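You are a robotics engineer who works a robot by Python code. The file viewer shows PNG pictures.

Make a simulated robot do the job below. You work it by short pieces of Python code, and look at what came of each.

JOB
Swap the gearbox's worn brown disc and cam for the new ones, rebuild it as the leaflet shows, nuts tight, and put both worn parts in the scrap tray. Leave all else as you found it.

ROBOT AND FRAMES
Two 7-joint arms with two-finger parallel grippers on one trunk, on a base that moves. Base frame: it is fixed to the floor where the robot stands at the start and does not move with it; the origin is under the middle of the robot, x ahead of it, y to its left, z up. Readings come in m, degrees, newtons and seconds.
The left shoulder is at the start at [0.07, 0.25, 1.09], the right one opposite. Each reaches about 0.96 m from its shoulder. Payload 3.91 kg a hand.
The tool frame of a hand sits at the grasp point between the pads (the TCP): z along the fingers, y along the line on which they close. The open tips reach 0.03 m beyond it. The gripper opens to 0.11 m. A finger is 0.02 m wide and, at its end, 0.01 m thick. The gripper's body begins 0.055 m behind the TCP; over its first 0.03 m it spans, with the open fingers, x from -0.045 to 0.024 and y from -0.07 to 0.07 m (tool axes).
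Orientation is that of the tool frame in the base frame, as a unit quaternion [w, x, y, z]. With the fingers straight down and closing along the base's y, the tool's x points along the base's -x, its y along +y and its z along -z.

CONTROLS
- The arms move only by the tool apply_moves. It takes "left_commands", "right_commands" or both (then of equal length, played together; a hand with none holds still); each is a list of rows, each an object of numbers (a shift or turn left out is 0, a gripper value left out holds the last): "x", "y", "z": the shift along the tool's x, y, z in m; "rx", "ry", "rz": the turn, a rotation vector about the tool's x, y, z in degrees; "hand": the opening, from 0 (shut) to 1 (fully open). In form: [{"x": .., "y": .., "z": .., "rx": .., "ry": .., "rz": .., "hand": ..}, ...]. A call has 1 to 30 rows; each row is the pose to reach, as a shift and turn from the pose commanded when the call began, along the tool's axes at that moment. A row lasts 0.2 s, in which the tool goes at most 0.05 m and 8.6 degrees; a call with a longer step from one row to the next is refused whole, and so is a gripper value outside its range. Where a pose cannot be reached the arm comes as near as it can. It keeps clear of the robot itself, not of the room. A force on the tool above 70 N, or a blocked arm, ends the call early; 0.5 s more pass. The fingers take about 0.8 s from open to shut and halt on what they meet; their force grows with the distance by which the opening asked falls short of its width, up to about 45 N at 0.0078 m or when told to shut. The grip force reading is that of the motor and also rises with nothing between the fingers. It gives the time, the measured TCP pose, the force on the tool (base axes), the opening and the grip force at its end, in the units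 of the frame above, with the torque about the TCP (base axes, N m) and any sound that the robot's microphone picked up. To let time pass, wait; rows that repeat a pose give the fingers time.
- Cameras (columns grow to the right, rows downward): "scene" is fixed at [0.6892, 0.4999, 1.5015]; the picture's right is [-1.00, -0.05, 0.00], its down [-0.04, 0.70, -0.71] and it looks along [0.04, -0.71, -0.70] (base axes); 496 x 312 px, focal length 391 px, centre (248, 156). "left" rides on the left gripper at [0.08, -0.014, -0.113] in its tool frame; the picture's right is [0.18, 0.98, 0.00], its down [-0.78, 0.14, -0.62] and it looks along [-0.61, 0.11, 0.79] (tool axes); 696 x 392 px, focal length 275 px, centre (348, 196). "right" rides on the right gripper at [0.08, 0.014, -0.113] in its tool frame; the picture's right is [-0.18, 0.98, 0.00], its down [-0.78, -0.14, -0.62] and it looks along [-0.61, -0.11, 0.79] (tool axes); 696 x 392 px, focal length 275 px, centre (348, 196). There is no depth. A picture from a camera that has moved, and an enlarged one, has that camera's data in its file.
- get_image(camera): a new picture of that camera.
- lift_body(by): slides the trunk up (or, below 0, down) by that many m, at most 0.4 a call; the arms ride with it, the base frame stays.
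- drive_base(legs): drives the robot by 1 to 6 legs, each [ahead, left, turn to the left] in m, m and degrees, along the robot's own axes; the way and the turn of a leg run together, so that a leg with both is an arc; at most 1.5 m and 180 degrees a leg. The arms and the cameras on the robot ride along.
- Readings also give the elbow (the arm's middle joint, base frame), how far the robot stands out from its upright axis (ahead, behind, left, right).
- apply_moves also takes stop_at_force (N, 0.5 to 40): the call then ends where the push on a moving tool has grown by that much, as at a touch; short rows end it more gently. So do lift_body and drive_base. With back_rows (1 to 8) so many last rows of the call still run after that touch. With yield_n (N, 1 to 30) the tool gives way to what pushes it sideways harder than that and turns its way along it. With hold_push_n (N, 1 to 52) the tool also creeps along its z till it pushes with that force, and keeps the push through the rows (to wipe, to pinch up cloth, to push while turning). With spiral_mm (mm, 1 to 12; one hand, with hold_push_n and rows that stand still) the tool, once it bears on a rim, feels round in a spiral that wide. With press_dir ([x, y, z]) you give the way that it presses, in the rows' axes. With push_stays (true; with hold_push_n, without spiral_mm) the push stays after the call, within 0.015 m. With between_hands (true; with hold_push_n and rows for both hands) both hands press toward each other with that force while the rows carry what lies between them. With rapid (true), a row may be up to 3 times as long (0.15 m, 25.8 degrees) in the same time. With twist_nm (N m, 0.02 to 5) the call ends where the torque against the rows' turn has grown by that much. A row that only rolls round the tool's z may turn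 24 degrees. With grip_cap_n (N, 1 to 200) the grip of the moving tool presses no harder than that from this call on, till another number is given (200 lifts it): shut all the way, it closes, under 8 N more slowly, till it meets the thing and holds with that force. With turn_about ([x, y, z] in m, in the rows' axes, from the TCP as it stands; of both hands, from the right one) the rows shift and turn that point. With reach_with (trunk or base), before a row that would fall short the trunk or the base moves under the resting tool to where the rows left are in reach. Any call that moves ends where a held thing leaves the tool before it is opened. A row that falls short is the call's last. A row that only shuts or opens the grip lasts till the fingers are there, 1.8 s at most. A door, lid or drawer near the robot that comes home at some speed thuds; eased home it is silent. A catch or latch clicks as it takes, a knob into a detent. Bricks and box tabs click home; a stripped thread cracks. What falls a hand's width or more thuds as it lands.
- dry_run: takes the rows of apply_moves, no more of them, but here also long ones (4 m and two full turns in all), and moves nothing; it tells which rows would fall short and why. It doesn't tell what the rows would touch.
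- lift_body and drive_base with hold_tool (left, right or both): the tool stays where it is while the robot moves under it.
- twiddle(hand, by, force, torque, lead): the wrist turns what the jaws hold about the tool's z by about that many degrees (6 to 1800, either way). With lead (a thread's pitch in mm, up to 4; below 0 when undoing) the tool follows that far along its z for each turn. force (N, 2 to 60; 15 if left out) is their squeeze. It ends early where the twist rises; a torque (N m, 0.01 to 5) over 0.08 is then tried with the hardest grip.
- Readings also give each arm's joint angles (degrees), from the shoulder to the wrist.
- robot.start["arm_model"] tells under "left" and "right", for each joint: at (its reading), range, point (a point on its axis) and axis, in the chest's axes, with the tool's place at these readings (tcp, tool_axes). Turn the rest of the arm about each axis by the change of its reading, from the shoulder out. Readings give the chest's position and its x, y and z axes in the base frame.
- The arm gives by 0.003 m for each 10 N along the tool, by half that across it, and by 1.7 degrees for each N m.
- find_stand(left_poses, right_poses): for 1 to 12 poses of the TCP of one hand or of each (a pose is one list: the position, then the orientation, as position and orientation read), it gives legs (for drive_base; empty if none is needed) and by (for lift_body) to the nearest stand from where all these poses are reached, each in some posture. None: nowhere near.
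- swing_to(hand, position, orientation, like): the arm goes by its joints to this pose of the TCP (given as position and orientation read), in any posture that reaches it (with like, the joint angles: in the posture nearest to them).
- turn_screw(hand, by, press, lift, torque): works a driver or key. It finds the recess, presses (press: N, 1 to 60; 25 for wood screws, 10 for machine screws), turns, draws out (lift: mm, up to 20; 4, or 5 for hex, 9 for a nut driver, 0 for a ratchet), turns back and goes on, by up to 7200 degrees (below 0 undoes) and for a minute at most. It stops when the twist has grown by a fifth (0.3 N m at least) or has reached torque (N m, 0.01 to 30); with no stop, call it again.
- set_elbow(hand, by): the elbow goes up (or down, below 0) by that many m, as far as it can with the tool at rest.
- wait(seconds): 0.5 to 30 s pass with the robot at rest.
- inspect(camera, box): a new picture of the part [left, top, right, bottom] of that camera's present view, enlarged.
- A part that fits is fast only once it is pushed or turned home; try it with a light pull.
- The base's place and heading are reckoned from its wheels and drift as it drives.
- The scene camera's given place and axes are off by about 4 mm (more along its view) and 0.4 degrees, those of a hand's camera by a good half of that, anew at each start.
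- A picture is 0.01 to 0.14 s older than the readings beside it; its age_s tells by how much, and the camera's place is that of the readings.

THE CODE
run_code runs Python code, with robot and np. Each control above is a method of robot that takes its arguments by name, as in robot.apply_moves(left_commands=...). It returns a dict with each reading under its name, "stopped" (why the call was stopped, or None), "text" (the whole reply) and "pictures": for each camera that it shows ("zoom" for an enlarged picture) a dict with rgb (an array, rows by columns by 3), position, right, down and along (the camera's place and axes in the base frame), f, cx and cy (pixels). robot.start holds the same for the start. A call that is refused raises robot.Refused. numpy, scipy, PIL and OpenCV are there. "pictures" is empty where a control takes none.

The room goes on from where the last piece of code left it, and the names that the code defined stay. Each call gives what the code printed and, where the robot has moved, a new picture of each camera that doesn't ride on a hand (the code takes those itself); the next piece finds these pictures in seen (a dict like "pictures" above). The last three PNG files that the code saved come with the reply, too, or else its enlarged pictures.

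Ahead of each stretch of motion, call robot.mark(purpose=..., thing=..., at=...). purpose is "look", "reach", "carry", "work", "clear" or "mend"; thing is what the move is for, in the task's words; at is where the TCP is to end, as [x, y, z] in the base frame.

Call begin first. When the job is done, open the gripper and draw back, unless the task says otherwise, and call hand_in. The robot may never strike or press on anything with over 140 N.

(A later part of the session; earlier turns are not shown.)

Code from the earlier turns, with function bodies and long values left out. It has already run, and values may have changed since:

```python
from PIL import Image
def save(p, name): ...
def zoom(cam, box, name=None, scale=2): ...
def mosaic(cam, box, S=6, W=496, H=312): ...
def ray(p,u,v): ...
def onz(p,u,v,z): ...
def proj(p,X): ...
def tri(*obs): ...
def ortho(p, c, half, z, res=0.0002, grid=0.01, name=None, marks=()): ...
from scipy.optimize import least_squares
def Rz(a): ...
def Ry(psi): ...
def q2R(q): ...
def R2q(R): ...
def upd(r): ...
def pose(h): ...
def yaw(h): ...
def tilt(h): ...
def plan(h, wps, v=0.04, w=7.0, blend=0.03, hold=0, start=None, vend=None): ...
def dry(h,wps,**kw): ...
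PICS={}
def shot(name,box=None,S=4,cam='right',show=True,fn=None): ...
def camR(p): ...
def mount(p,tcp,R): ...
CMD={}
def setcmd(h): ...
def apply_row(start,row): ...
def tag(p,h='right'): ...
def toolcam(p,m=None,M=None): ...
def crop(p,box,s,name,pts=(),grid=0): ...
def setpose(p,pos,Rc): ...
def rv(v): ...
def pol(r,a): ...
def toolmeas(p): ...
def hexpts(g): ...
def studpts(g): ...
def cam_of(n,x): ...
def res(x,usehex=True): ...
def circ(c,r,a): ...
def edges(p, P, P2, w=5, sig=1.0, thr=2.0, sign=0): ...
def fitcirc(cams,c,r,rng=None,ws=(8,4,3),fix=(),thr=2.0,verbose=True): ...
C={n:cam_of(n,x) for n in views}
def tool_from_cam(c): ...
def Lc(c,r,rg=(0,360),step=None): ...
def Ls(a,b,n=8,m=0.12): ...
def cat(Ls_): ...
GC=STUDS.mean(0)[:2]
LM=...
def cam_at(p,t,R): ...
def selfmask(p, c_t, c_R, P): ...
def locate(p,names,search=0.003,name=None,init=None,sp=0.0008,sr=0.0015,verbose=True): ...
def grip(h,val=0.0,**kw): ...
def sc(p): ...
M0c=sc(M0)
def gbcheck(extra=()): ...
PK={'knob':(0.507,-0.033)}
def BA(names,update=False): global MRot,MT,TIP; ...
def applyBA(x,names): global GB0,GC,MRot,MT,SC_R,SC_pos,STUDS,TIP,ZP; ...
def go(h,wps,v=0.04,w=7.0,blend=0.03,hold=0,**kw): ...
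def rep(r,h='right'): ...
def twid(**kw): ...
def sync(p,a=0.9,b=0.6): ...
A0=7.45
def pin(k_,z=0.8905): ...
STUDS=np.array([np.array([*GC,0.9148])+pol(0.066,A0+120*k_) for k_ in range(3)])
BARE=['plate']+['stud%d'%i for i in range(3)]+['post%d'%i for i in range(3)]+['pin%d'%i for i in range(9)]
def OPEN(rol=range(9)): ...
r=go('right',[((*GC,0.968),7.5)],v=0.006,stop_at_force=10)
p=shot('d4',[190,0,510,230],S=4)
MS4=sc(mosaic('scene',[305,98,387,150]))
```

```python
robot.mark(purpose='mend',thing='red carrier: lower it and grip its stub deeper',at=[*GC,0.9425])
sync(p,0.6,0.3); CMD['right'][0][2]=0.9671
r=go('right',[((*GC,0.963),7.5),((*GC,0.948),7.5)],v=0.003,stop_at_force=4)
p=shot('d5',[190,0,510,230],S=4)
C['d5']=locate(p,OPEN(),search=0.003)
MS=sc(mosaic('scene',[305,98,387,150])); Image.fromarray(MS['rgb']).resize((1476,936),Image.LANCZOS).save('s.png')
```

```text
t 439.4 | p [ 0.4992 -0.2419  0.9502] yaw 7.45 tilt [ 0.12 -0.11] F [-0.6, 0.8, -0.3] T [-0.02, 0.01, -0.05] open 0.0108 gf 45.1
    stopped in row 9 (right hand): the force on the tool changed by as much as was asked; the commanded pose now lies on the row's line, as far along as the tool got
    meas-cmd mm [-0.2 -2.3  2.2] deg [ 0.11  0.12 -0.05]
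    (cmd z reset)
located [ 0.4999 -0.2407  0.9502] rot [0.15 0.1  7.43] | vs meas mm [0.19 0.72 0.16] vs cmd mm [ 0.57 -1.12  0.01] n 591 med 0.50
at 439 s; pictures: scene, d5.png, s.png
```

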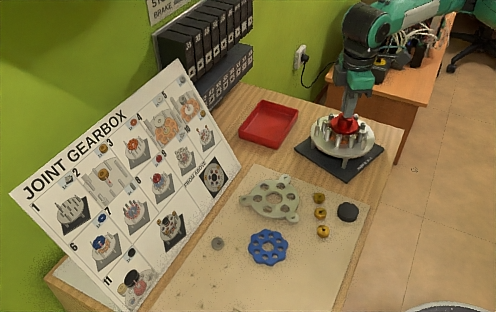

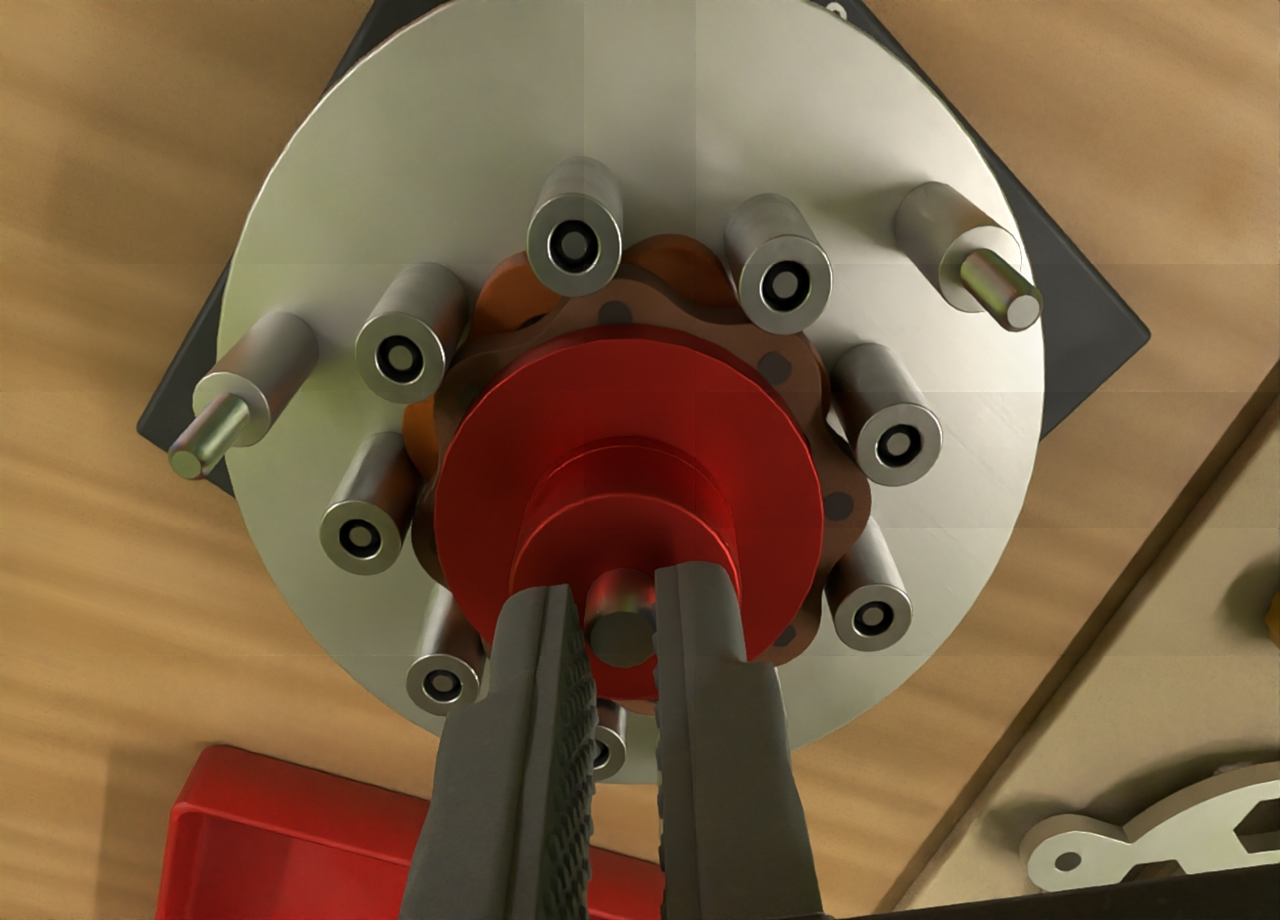

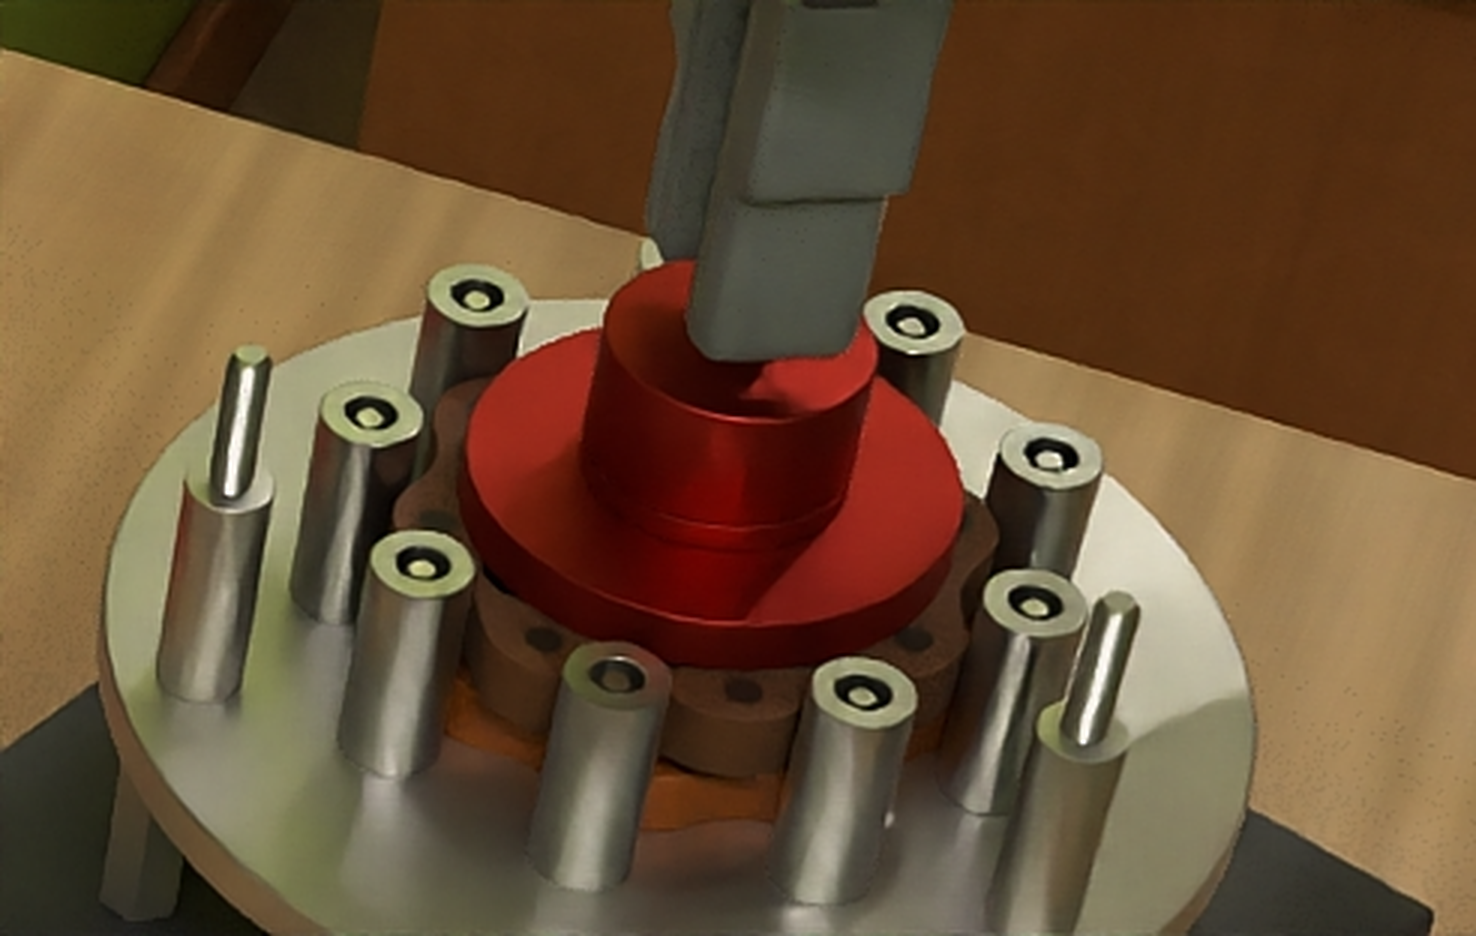

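```python
grip('right',0.02)
sync(p,0.9,0.5)
go('right',[((*GC,0.9430),7.5)],v=0.004)
grip('right',0)
p=shot('d6',[190,0,510,230],S=4,show=False)
C['d6']=locate(p,OPEN(),search=0.003); CARR_GRIP=p['loc']
robot.mark(purpose='carry',thing='red carrier, to the mat',at=[0.59,0.09,0.893])
r=go('right',[((*GC,0.985),7.5)],v=0.006,stop_at_force=10)
p=shot('d7',[190,0,510,230],S=4)
C['d7']=locate(p,OPEN(),search=0.003)
MS4=sc(mosaic('scene',[305,98,387,150])); PICS['s4']=MS4; Image.fromarray(MS4['rgb']).resize((1476,936),Image.LANCZOS).save('s.png')
```

```text
t 440.0 | p [ 0.5006 -0.2409  0.9512] yaw 7.45 tilt [ 0.12 -0.11] F [-1.0, 0.0, -1.2] T [-0.02, 0.01, 0.0] open 0.0197 gf 0.0
t 441.2 | p [ 0.4981 -0.2406  0.9428] yaw 7.45 tilt [ 0.12 -0.11] F [0.2, 1.1, 0.7] T [-0.01, 0.02, -0.03] open 0.0197 gf 0.0
    meas-cmd mm [-1.3 -1.  -0.2] deg [ 0.11  0.12 -0.05]
t 442.1 | p [ 0.4992 -0.2393  0.9431] yaw 7.45 tilt [-0.23 -0.01] F [0.5, 0.7, -0.4] T [-0.03, 0.01, 0.03] open 0.011 gf 45.3
located [ 0.4986 -0.2395  0.9436] rot [ 0.09 -0.23  7.41] | vs meas mm [-0.6  -0.07 -0.02] vs cmd mm [-0.78  0.07  0.57] n 574 med 0.49
t 445.2 | p [ 0.4976 -0.2377  0.9844] yaw 7.45 tilt [-0.23 -0.01] F [-1.1, 0.8, -1.0] T [-0.02, -0.03, -0.02] open 0.011 gf 44.6
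    meas-cmd mm [-1.8  1.9 -0.6] deg [ 0.01 -0.23 -0.05]
located [ 0.4982 -0.2376  0.9845] rot [ 0.1  -0.18  7.43] | vs meas mm [0.04 0.75 0.05] vs cmd mm [-1.2   2.03 -0.54] n 552 med 0.48
at 445 s; pictures: scene, d7.png, s.png
```

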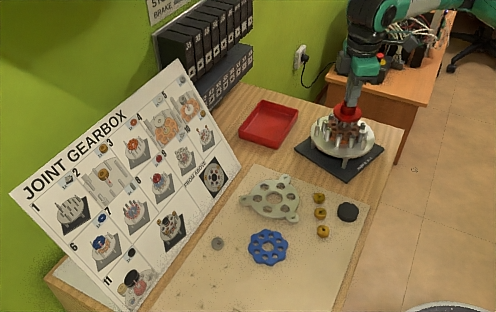

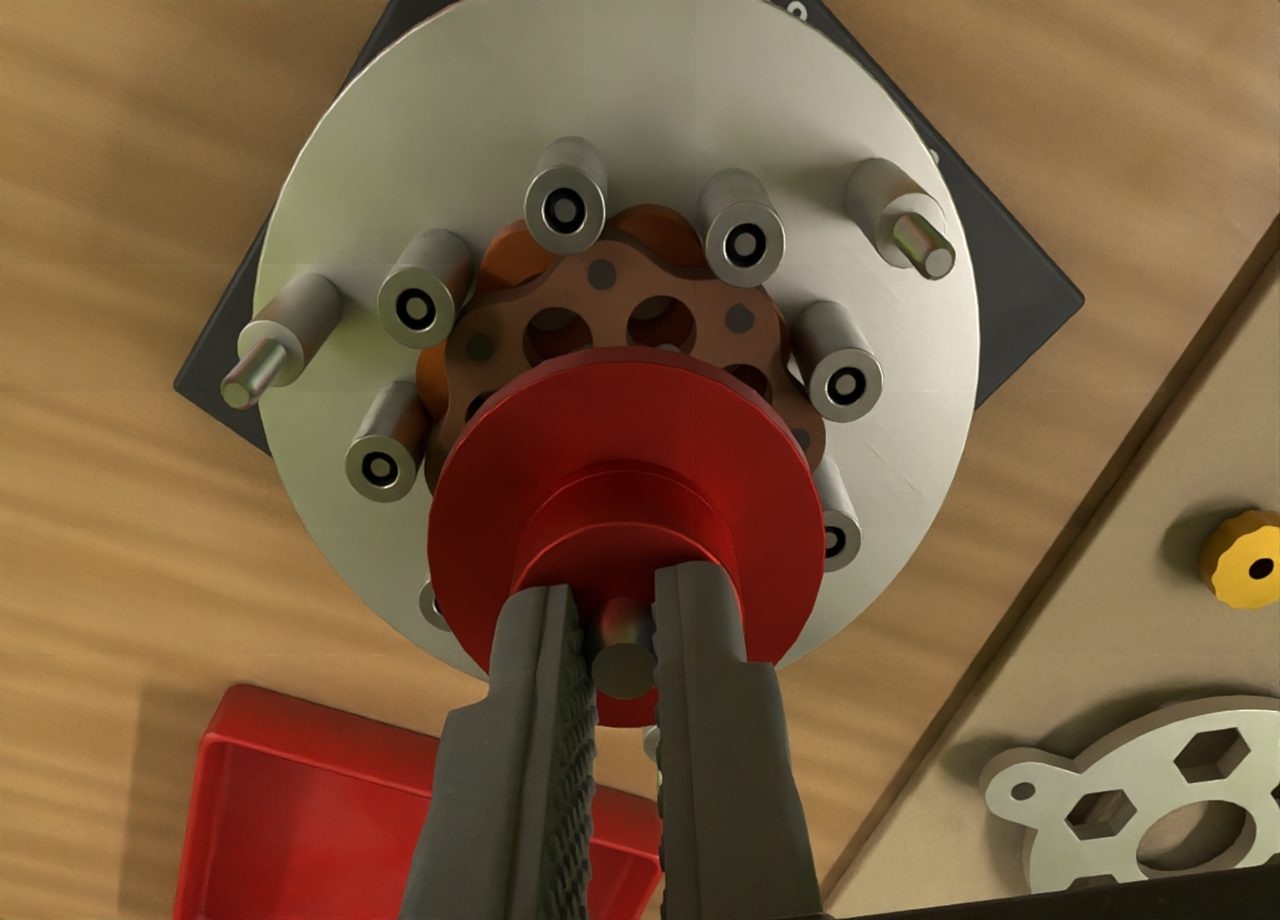

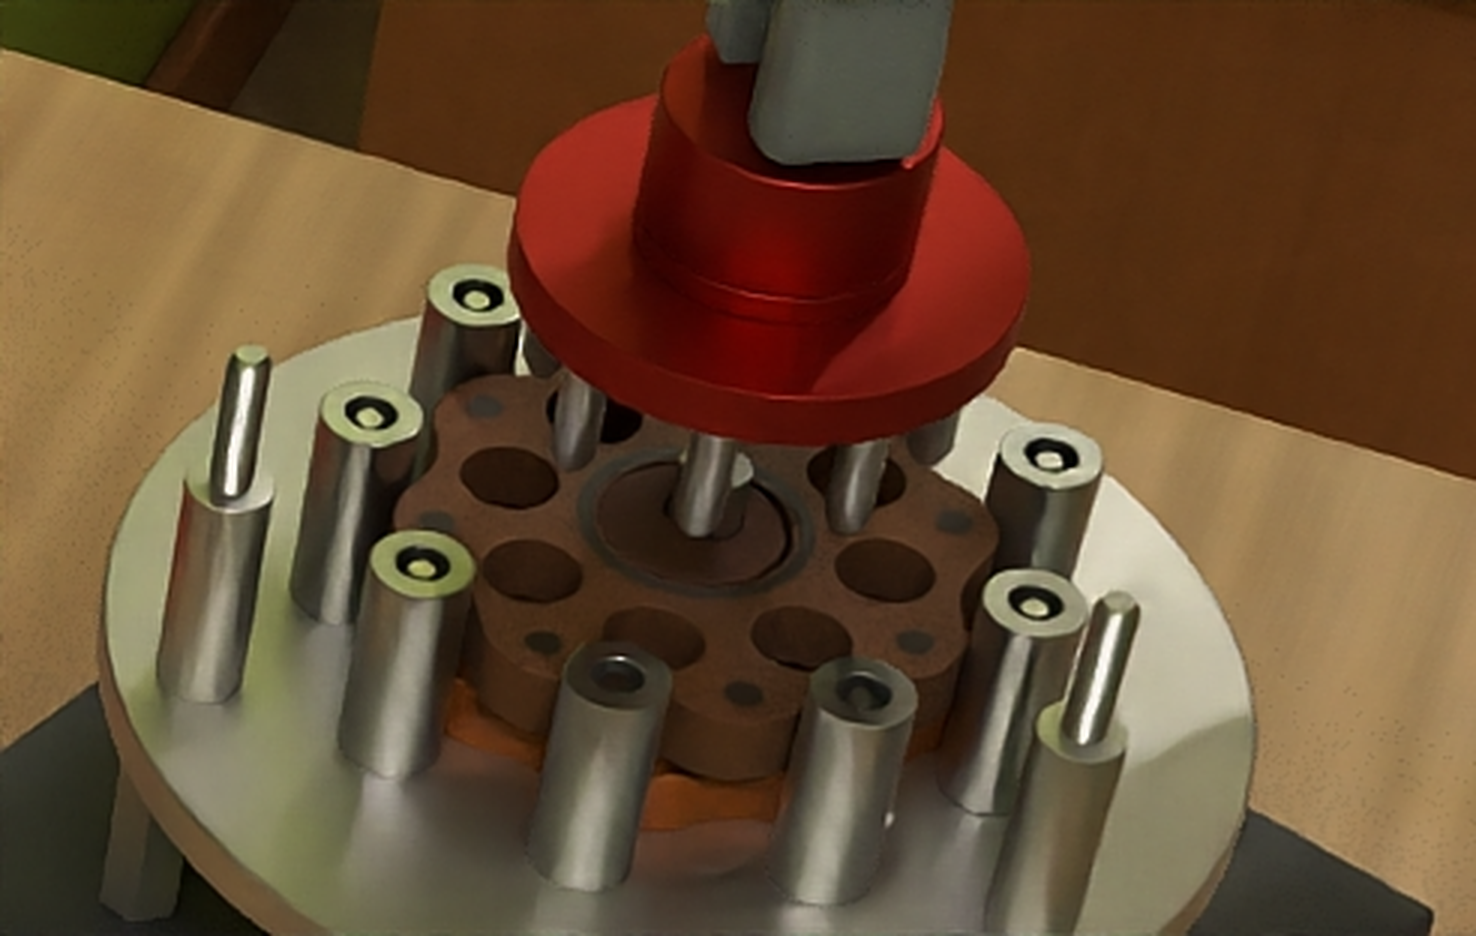

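```python
PK['carr']=(0.583,0.118)
go('right',[((*GC,1.02),7.5),((0.56,0.02,1.01),7.5),((*PK['carr'],0.96),7.5),((*PK['carr'],0.902),7.5)],blend=0.02,v=0.035)
r=go('right',[((*PK['carr'],0.886),7.5)],v=0.002,stop_at_force=4)
p=shot('d8',[190,0,510,230],S=4)
MS5=sc(mosaic('scene',[305,108,387,160])); PICS['s5']=MS5; Image.fromarray(MS5['rgb']).resize((1476,936),Image.LANCZOS).save('s.png')
MS6=sc(mosaic('scene',[280,215,362,290])); PICS['s6']=tag(MS6); Image.fromarray(MS6['rgb']).resize((984,900),Image.LANCZOS).save('s2.png')
```

```text
t 449.4 | p [0.5824 0.1178 0.9007] yaw 7.45 tilt [-0.23 -0.01] F [0.4, 0.4, -1.6] T [0.0, 0.02, 0.02] open 0.011 gf 44.6
    meas-cmd mm [-0.6 -0.2 -1.3] deg [ 0.01 -0.23 -0.05]
t 452.0 | p [0.5832 0.1181 0.8906] yaw 7.45 tilt [-0.23 -0.01] F [-0.2, -0.2, -0.1] T [0.0, -0.01, 0.0] open 0.011 gf 45.2
    stopped in row 10 (right hand): the force on the tool changed by as much as was asked; the commanded pose now lies on the row's line, as far along as the tool got
    meas-cmd mm [0.2 0.1 4.6] deg [ 0.01 -0.23 -0.05]
    (cmd z reset)
at 452 s; pictures: scene, d8.png, s.png, s2.png
```

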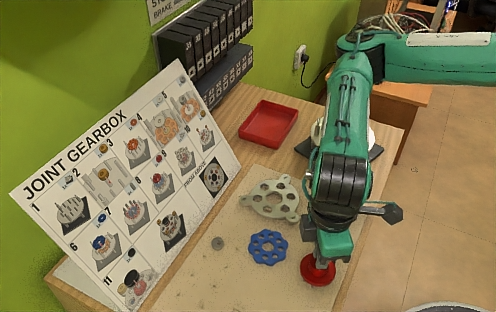

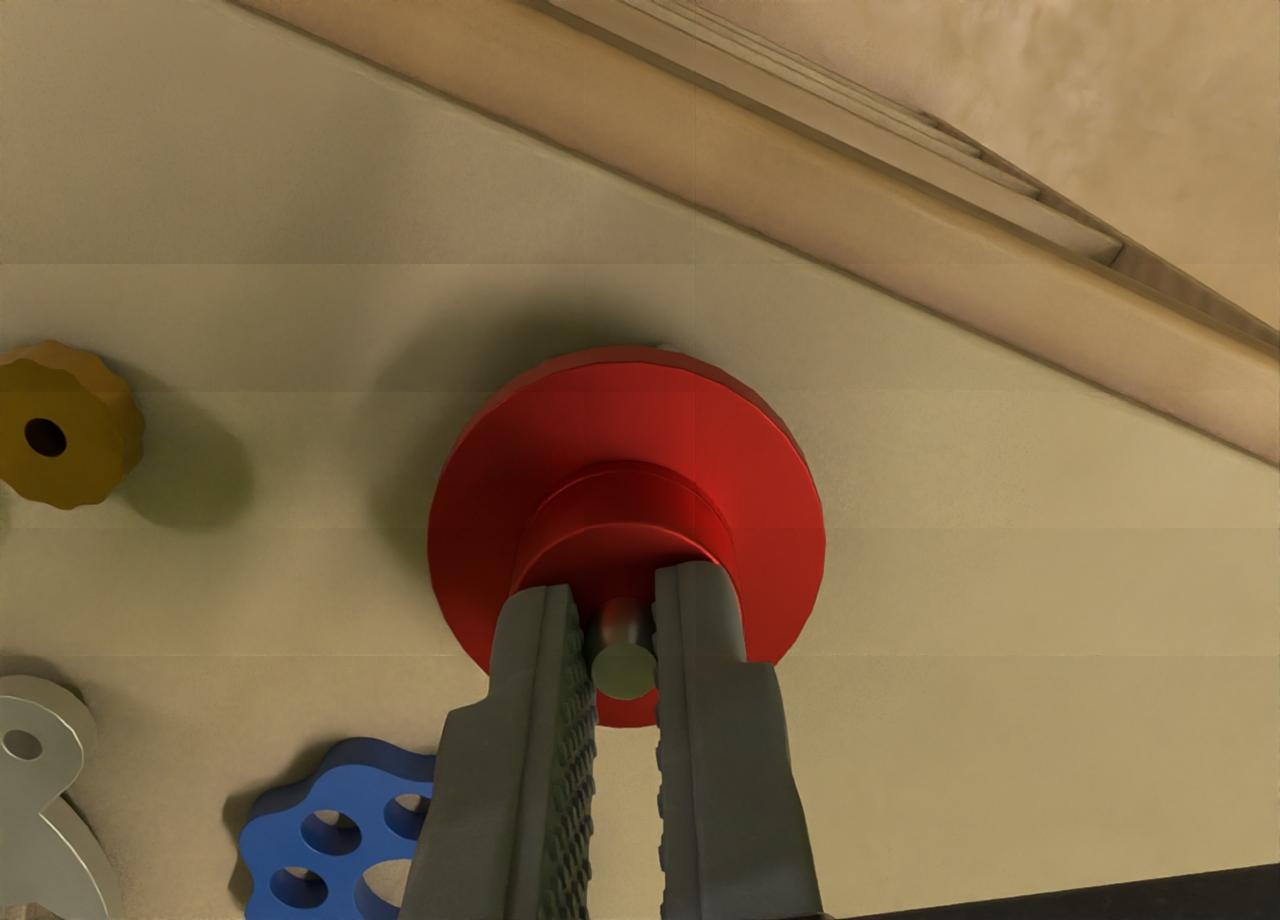

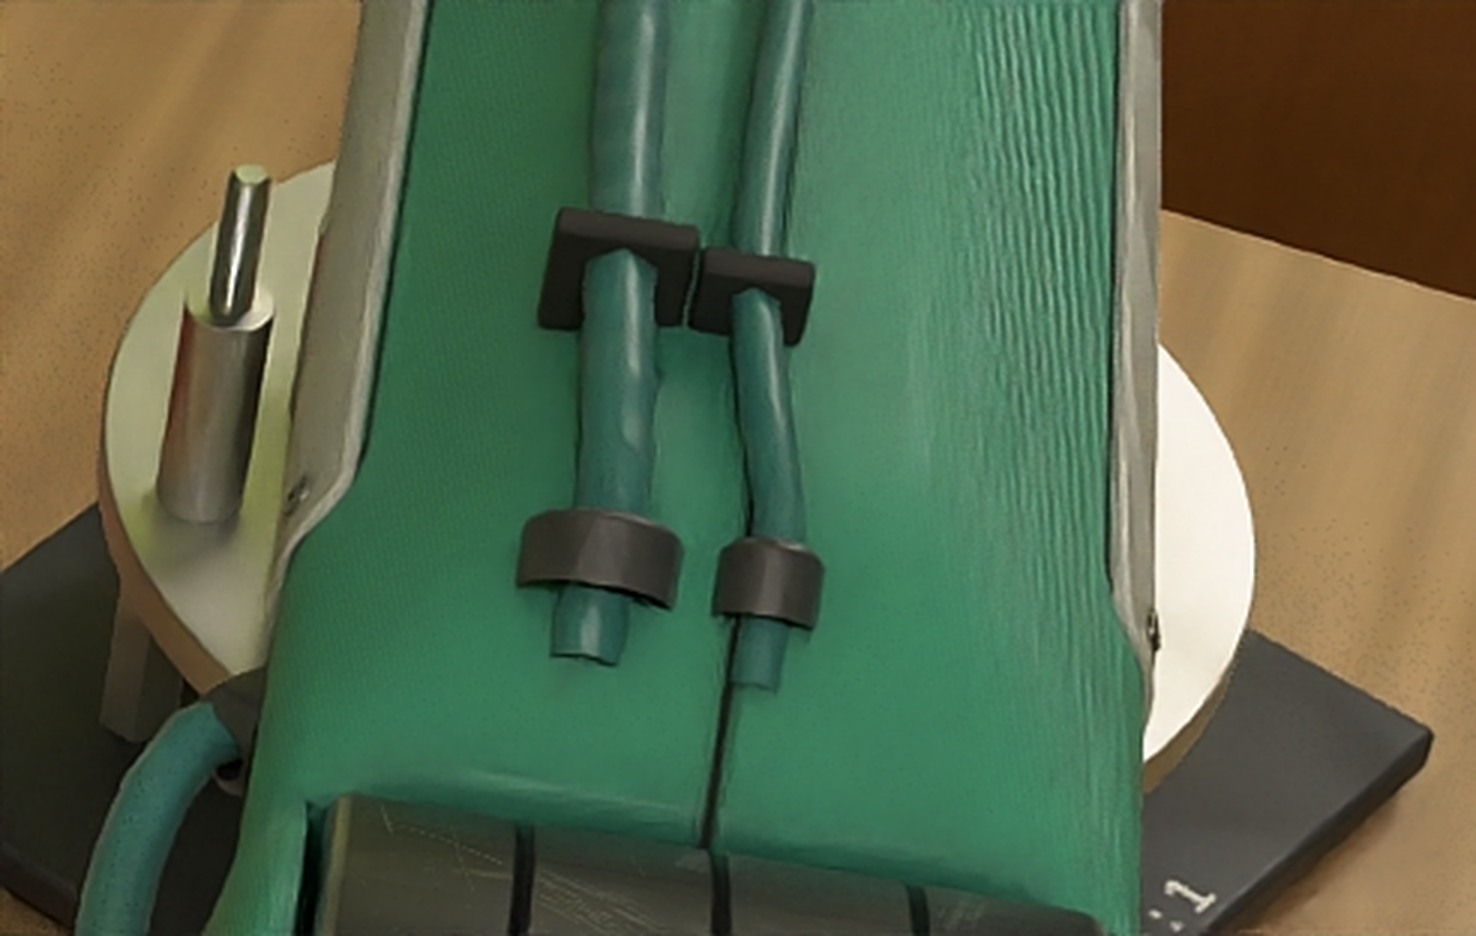

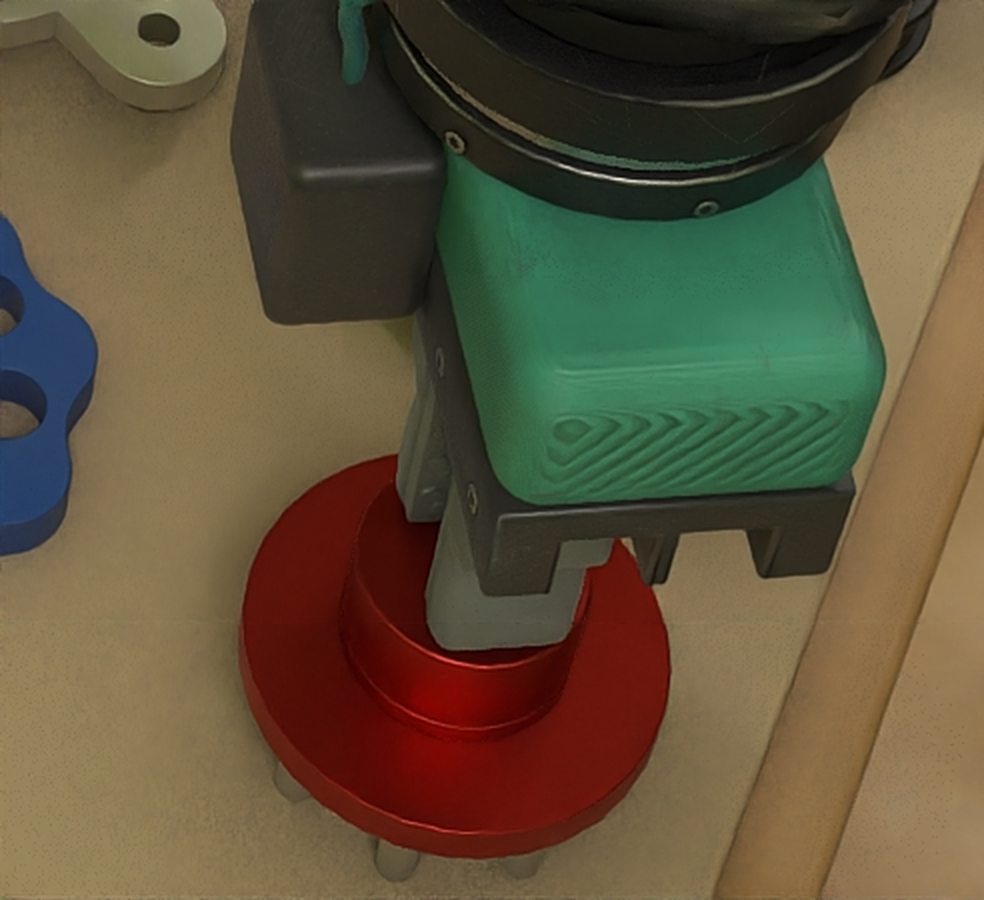

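```python
PK['carrZ']=CMD['right'][0][2]
for a,b in [((601,274),(954,522)),((739,318),(913,641)),((800,440),(743,692))]:
    X,e=tri((C['d7'],*a),(PICS['s4'],b[0]/3-.33,b[1]/3-.33)); d=X[:2]-GC; print(X,np.round(e,4),np.hypot(*d).round(4),np.degrees(np.arctan2(d[1],d[0])).round(1))
ZD=0.882
mk=[(*pin(k_)[:2],0.00675) for k_ in range(9)]+[(*GC,0.001)]
ortho(PICS['s4'],GC,0.06,ZD,res=0.00012,name='a.png',marks=mk)
ortho(C['d7'],GC,0.06,ZD,res=0.00012,name='b.png',marks=mk)
ortho(M0c,(0.675,0.063),0.05,0.8175,res=0.00012,name='c.png');
```

```text
[ 0.4659 -0.2403  0.8829] [0.0001 0.0001] 0.0335 -178.8
[ 0.4748 -0.2152  0.8831] [0.0002 0.0002] 0.0346 135.2
[ 0.4985 -0.203   0.8837] [0.0004 0.0004] 0.0366 91.4
at 452 s; pictures: a.png, b.png, c.png
```

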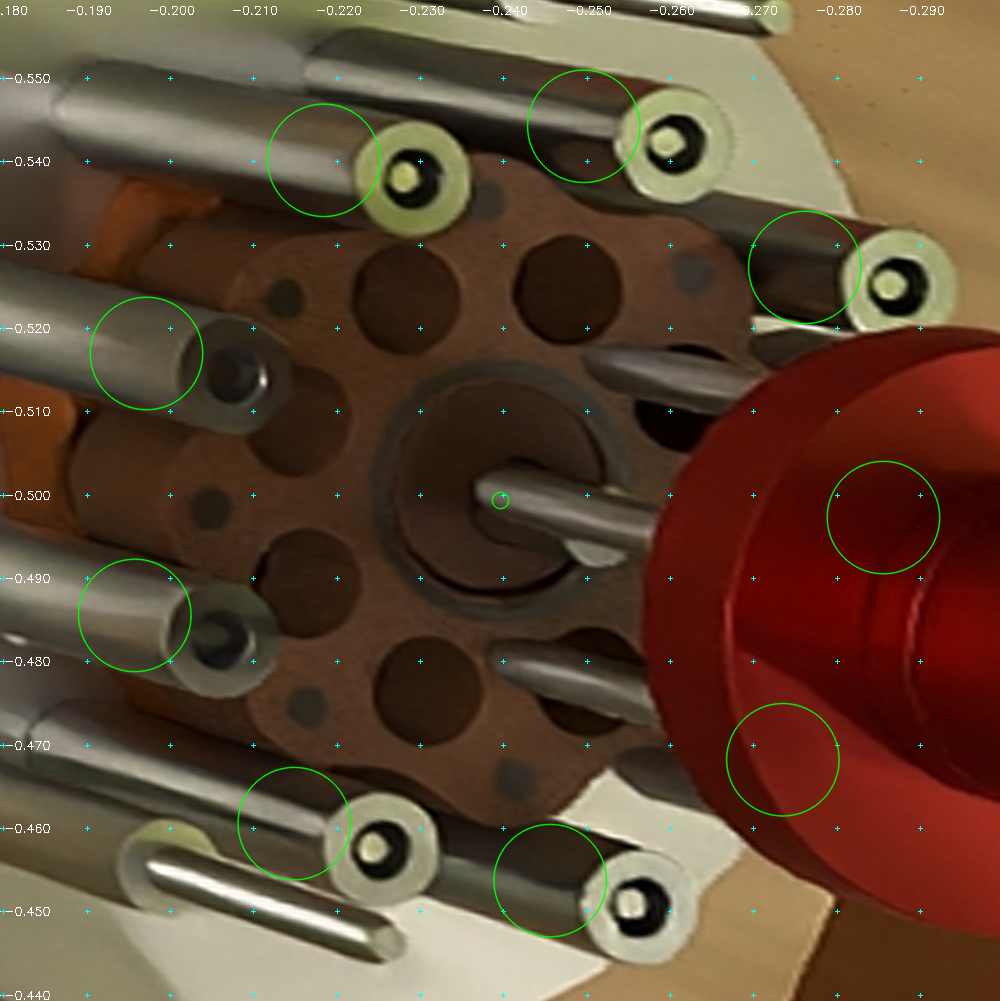

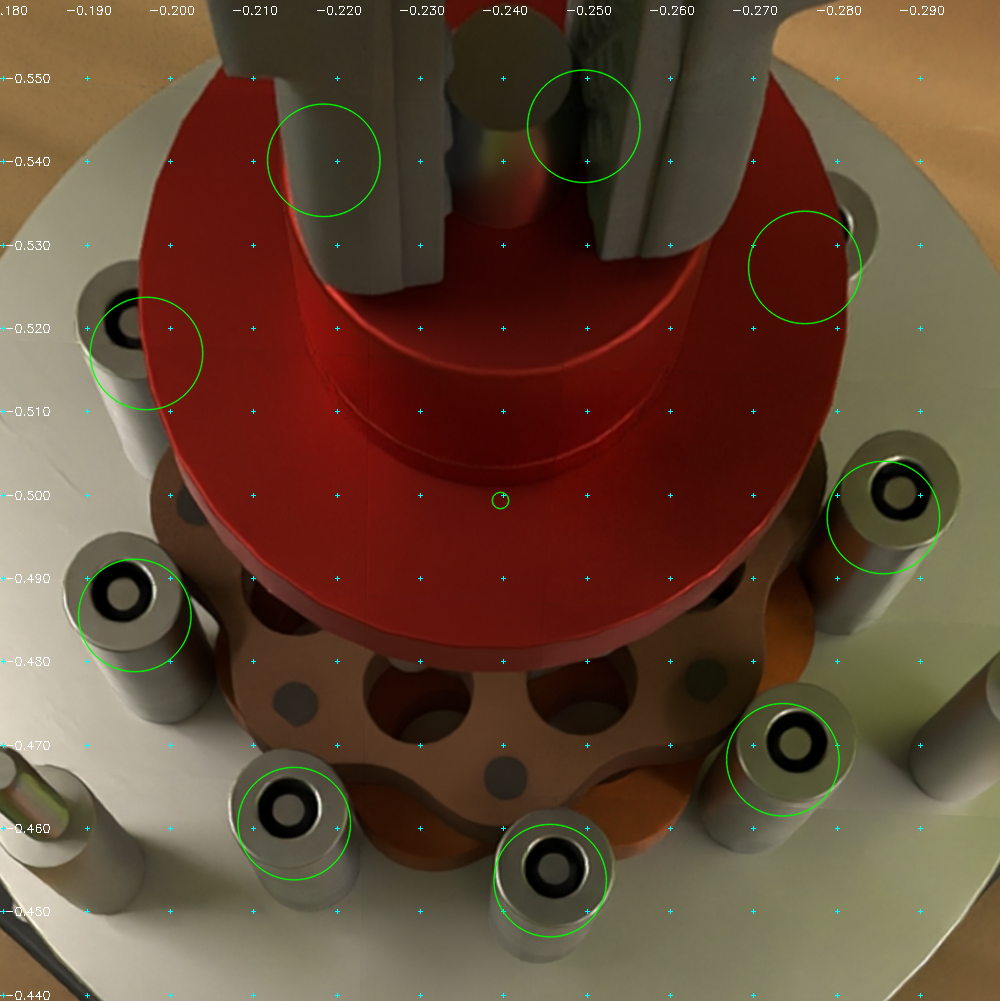

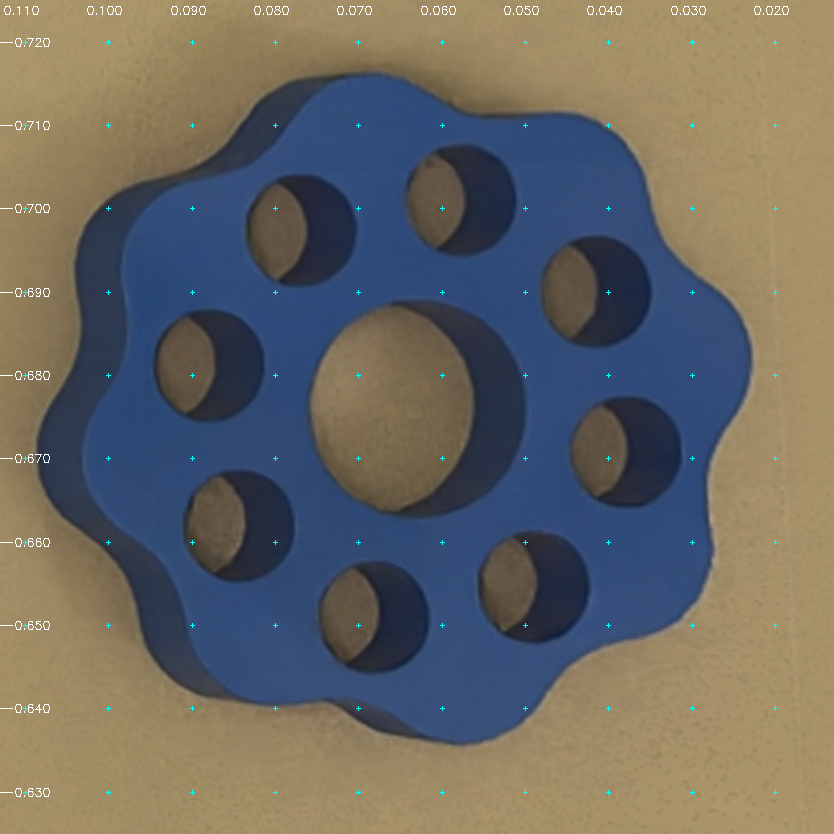

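```python
robot.mark(purpose='clear',thing='red carrier',at=[*PK['carr'],0.93])
grip('right',0.021)
ZR=0.9142
robot.mark(purpose='reach',thing='first roller',at=[*pin(2)[:2],ZR])
go('right',[((*PK['carr'],0.935),7.5,0.021),((0.54,0.0,0.975),7.5,0.022),((*pin(2)[:2],0.972),7.5,0.022),((*pin(2)[:2],0.932),7.5,0.022)],blend=0.03,v=0.035)
p=shot('e1',[120,0,480,262],S=4)
C['e1']=locate(p,OPEN(),search=0.004)
MS5=sc(mosaic('scene',[305,108,387,160])); PICS['s5']=MS5; Image.fromarray(MS5['rgb']).resize((1476,936),Image.LANCZOS).save('s.png')
```

```text
t 452.5 | p [0.5822 0.1178 0.8899] yaw 7.45 tilt [-0.12  0.11] F [-0.1, -0.1, 0.2] T [-0.02, -0.01, -0.03] open 0.0207 gf 0.1
t 456.4 | p [ 0.4833 -0.1924  0.9342] yaw 7.45 tilt [-0.34 -0.14] F [-0.8, -0.1, -0.5] T [0.01, 0.02, 0.01] open 0.022 gf 0.0
    meas-cmd mm [-2.3  3.3  2.2] deg [ 0.14 -0.34 -0.05]
located [ 0.4836 -0.1931  0.9338] rot [ 0.16 -0.33  7.41] | vs meas mm [-0.03 -0.83  0.01] vs cmd mm [-1.96  2.57  1.78] n 623 med 0.51
at 456 s; pictures: scene, e1.png, s.png
```

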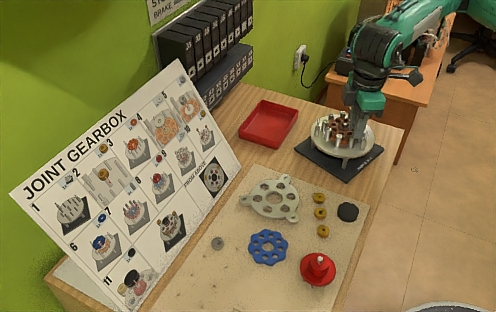

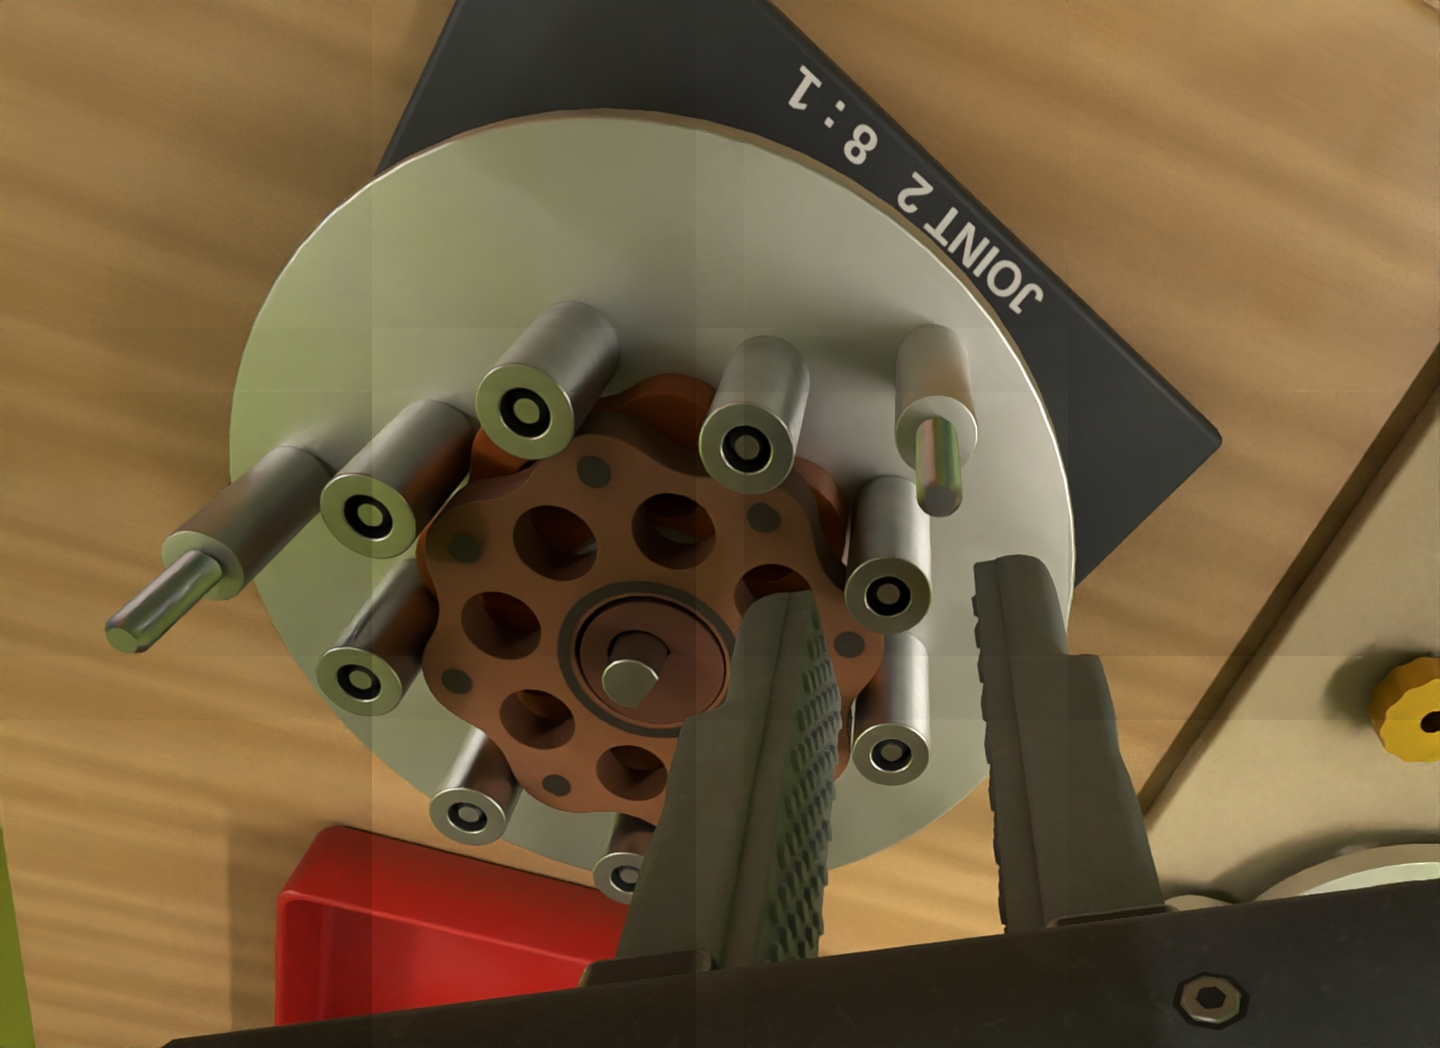

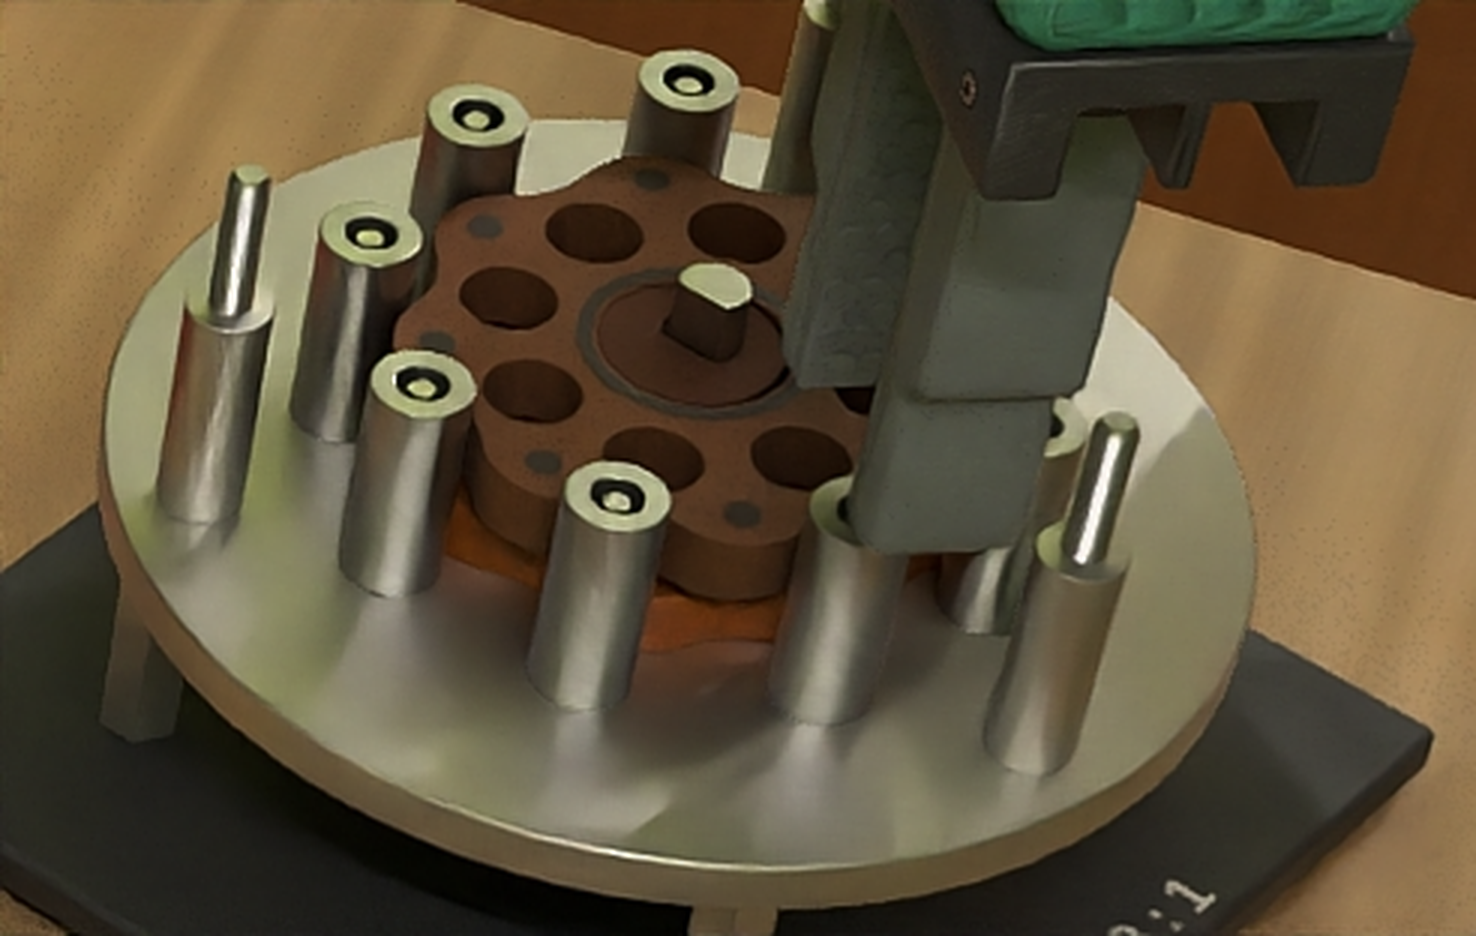

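```python
def fitmodel(cams,model,y0,ws=(8,5,3),free=None,verbose=True,mask=True,prior=None):
    # model(y)->(P,P2); fit by edges
    y=np.array(y0,float); free=list(range(len(y))) if free is None else free
    for w in ws:
        D=[]
        for p_ in cams:
            P,P2=model(y); q,nn,ok=edges(p_,P,P2,w)
            if mask and 'tcp' in p_ and p_['f']<2000 and np.linalg.norm(np.array(p_['position'])-p_['tcp'])<0.2: ok&=selfmask(p_,*tool_from_cam(p_),P)
            D.append((p_,ok,q[ok],nn[ok]))
        def f(v):
            yy=y.copy(); yy[free]=v; P=model(yy)[0]
            return np.concatenate([((proj(p_,P[ok])-q)*nn).sum(1) for p_,ok,q,nn in D])
        s=least_squares(f,y[free],loss='cauchy',f_scale=0.7,x_scale='jac'); y[free]=s.x
    if verbose: print('fit',y.round(5),'n',len(s.fun),'med px %.2f'%np.median(np.abs(s.fun)))
    return y
def discmodel(y):  # x,y,z,lobe angle,hole ring radius,hole radius,bore radius
    c=np.array(y[:3]); return cat([Lc(c+pol(y[4],y[3]+22.5+45*k_),y[5],step=12) for k_ in range(8)]+[Lc(c,y[6],step=6)])
WD=fitmodel([C['e1'],MS5],discmodel,[0.5005,-0.2385,0.8832,2,0.0256,0.0066,0.013])
print((WD[:2]-GC)*1e3)
ortho(C['e1'],GC,0.02,0.8832,res=0.00005,grid=0.005,name='a.png',marks=[(*WD[:2],WD[6]),(*GC,0.005)])
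def dmodel(y): # x,y,z,flat normal angle,radius,flat distance
    c=np.array(y[:3]); h=np.degrees(np.arccos(y[5]/y[4])); a=np.linspace(y[3]+h+8,y[3]+360-h-8,30)
    return cat([(circ(c,y[4],a),circ(c,y[4],a+.5)),Ls(c+pol(y[4],y[3]-h),c+pol(y[4],y[3]+h),14,0.15)])
for z in (0.889,0.891,0.893): SH=fitmodel([C['e1'],MS5],dmodel,[*GC,z,47,0.0048,0.0032],ws=(6,4,3))
```

```text
fit [ 0.5006 -0.2382  0.8827  3.2367  0.0255  0.0066  0.013 ] n 436 med px 0.27
[1.2554 1.4196]
code61:23: RuntimeWarning: invalid value encountered in arccos
  c=np.array(y[:3]); h=np.degrees(np.arccos(y[5]/y[4])); a=np.linspace(y[3]+h+8,y[3]+360-h-8,30)
fit [ 0.4992 -0.2397  0.8917 46.9051  0.0047  0.0031] n 81 med px 0.18
fit [ 0.4992 -0.2395  0.8918 47.1257  0.0049  0.003 ] n 88 med px 0.21
fit [ 0.4992 -0.2395  0.8918 47.1346  0.0049  0.003 ] n 88 med px 0.19
at 456 s; pictures: a.png
```

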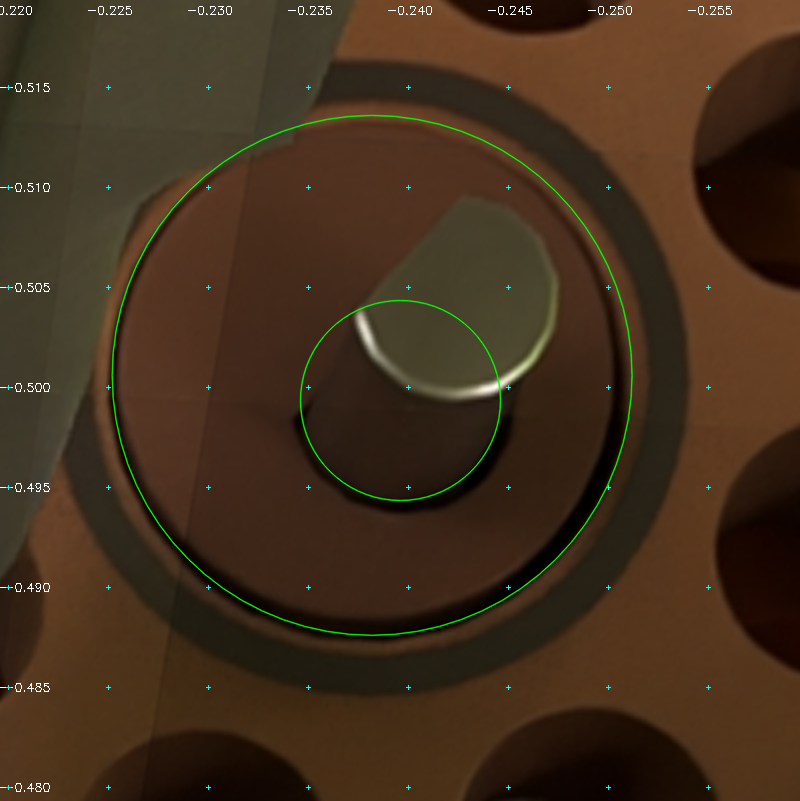

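```python
sync(p,0.8,0.5)
go('right',[((*pin(2)[:2],0.926),7.5),((*pin(2)[:2],ZR),7.5)],v=0.008)
p=shot('e2',[150,0,450,200],S=4)
C['e2']=locate(p,OPEN(),search=0.003)
```

```text
t 457.8 | p [ 0.4857 -0.1972  0.912 ] yaw 7.45 tilt [0.11 0.12] F [0.1, 0.3, -0.1] T [0.03, -0.02, 0.0] open 0.022 gf 0.0
    meas-cmd mm [ 0.1 -1.5 -2.2] deg [-0.12  0.11 -0.05]
located [ 0.4862 -0.1963  0.9128] rot [-0.05  0.12  7.5 ] | vs meas mm [-0.09  0.88  0.18] vs cmd mm [ 0.57 -0.58 -1.4 ] n 436 med 0.53
at 458 s; pictures: scene, e2.png
```

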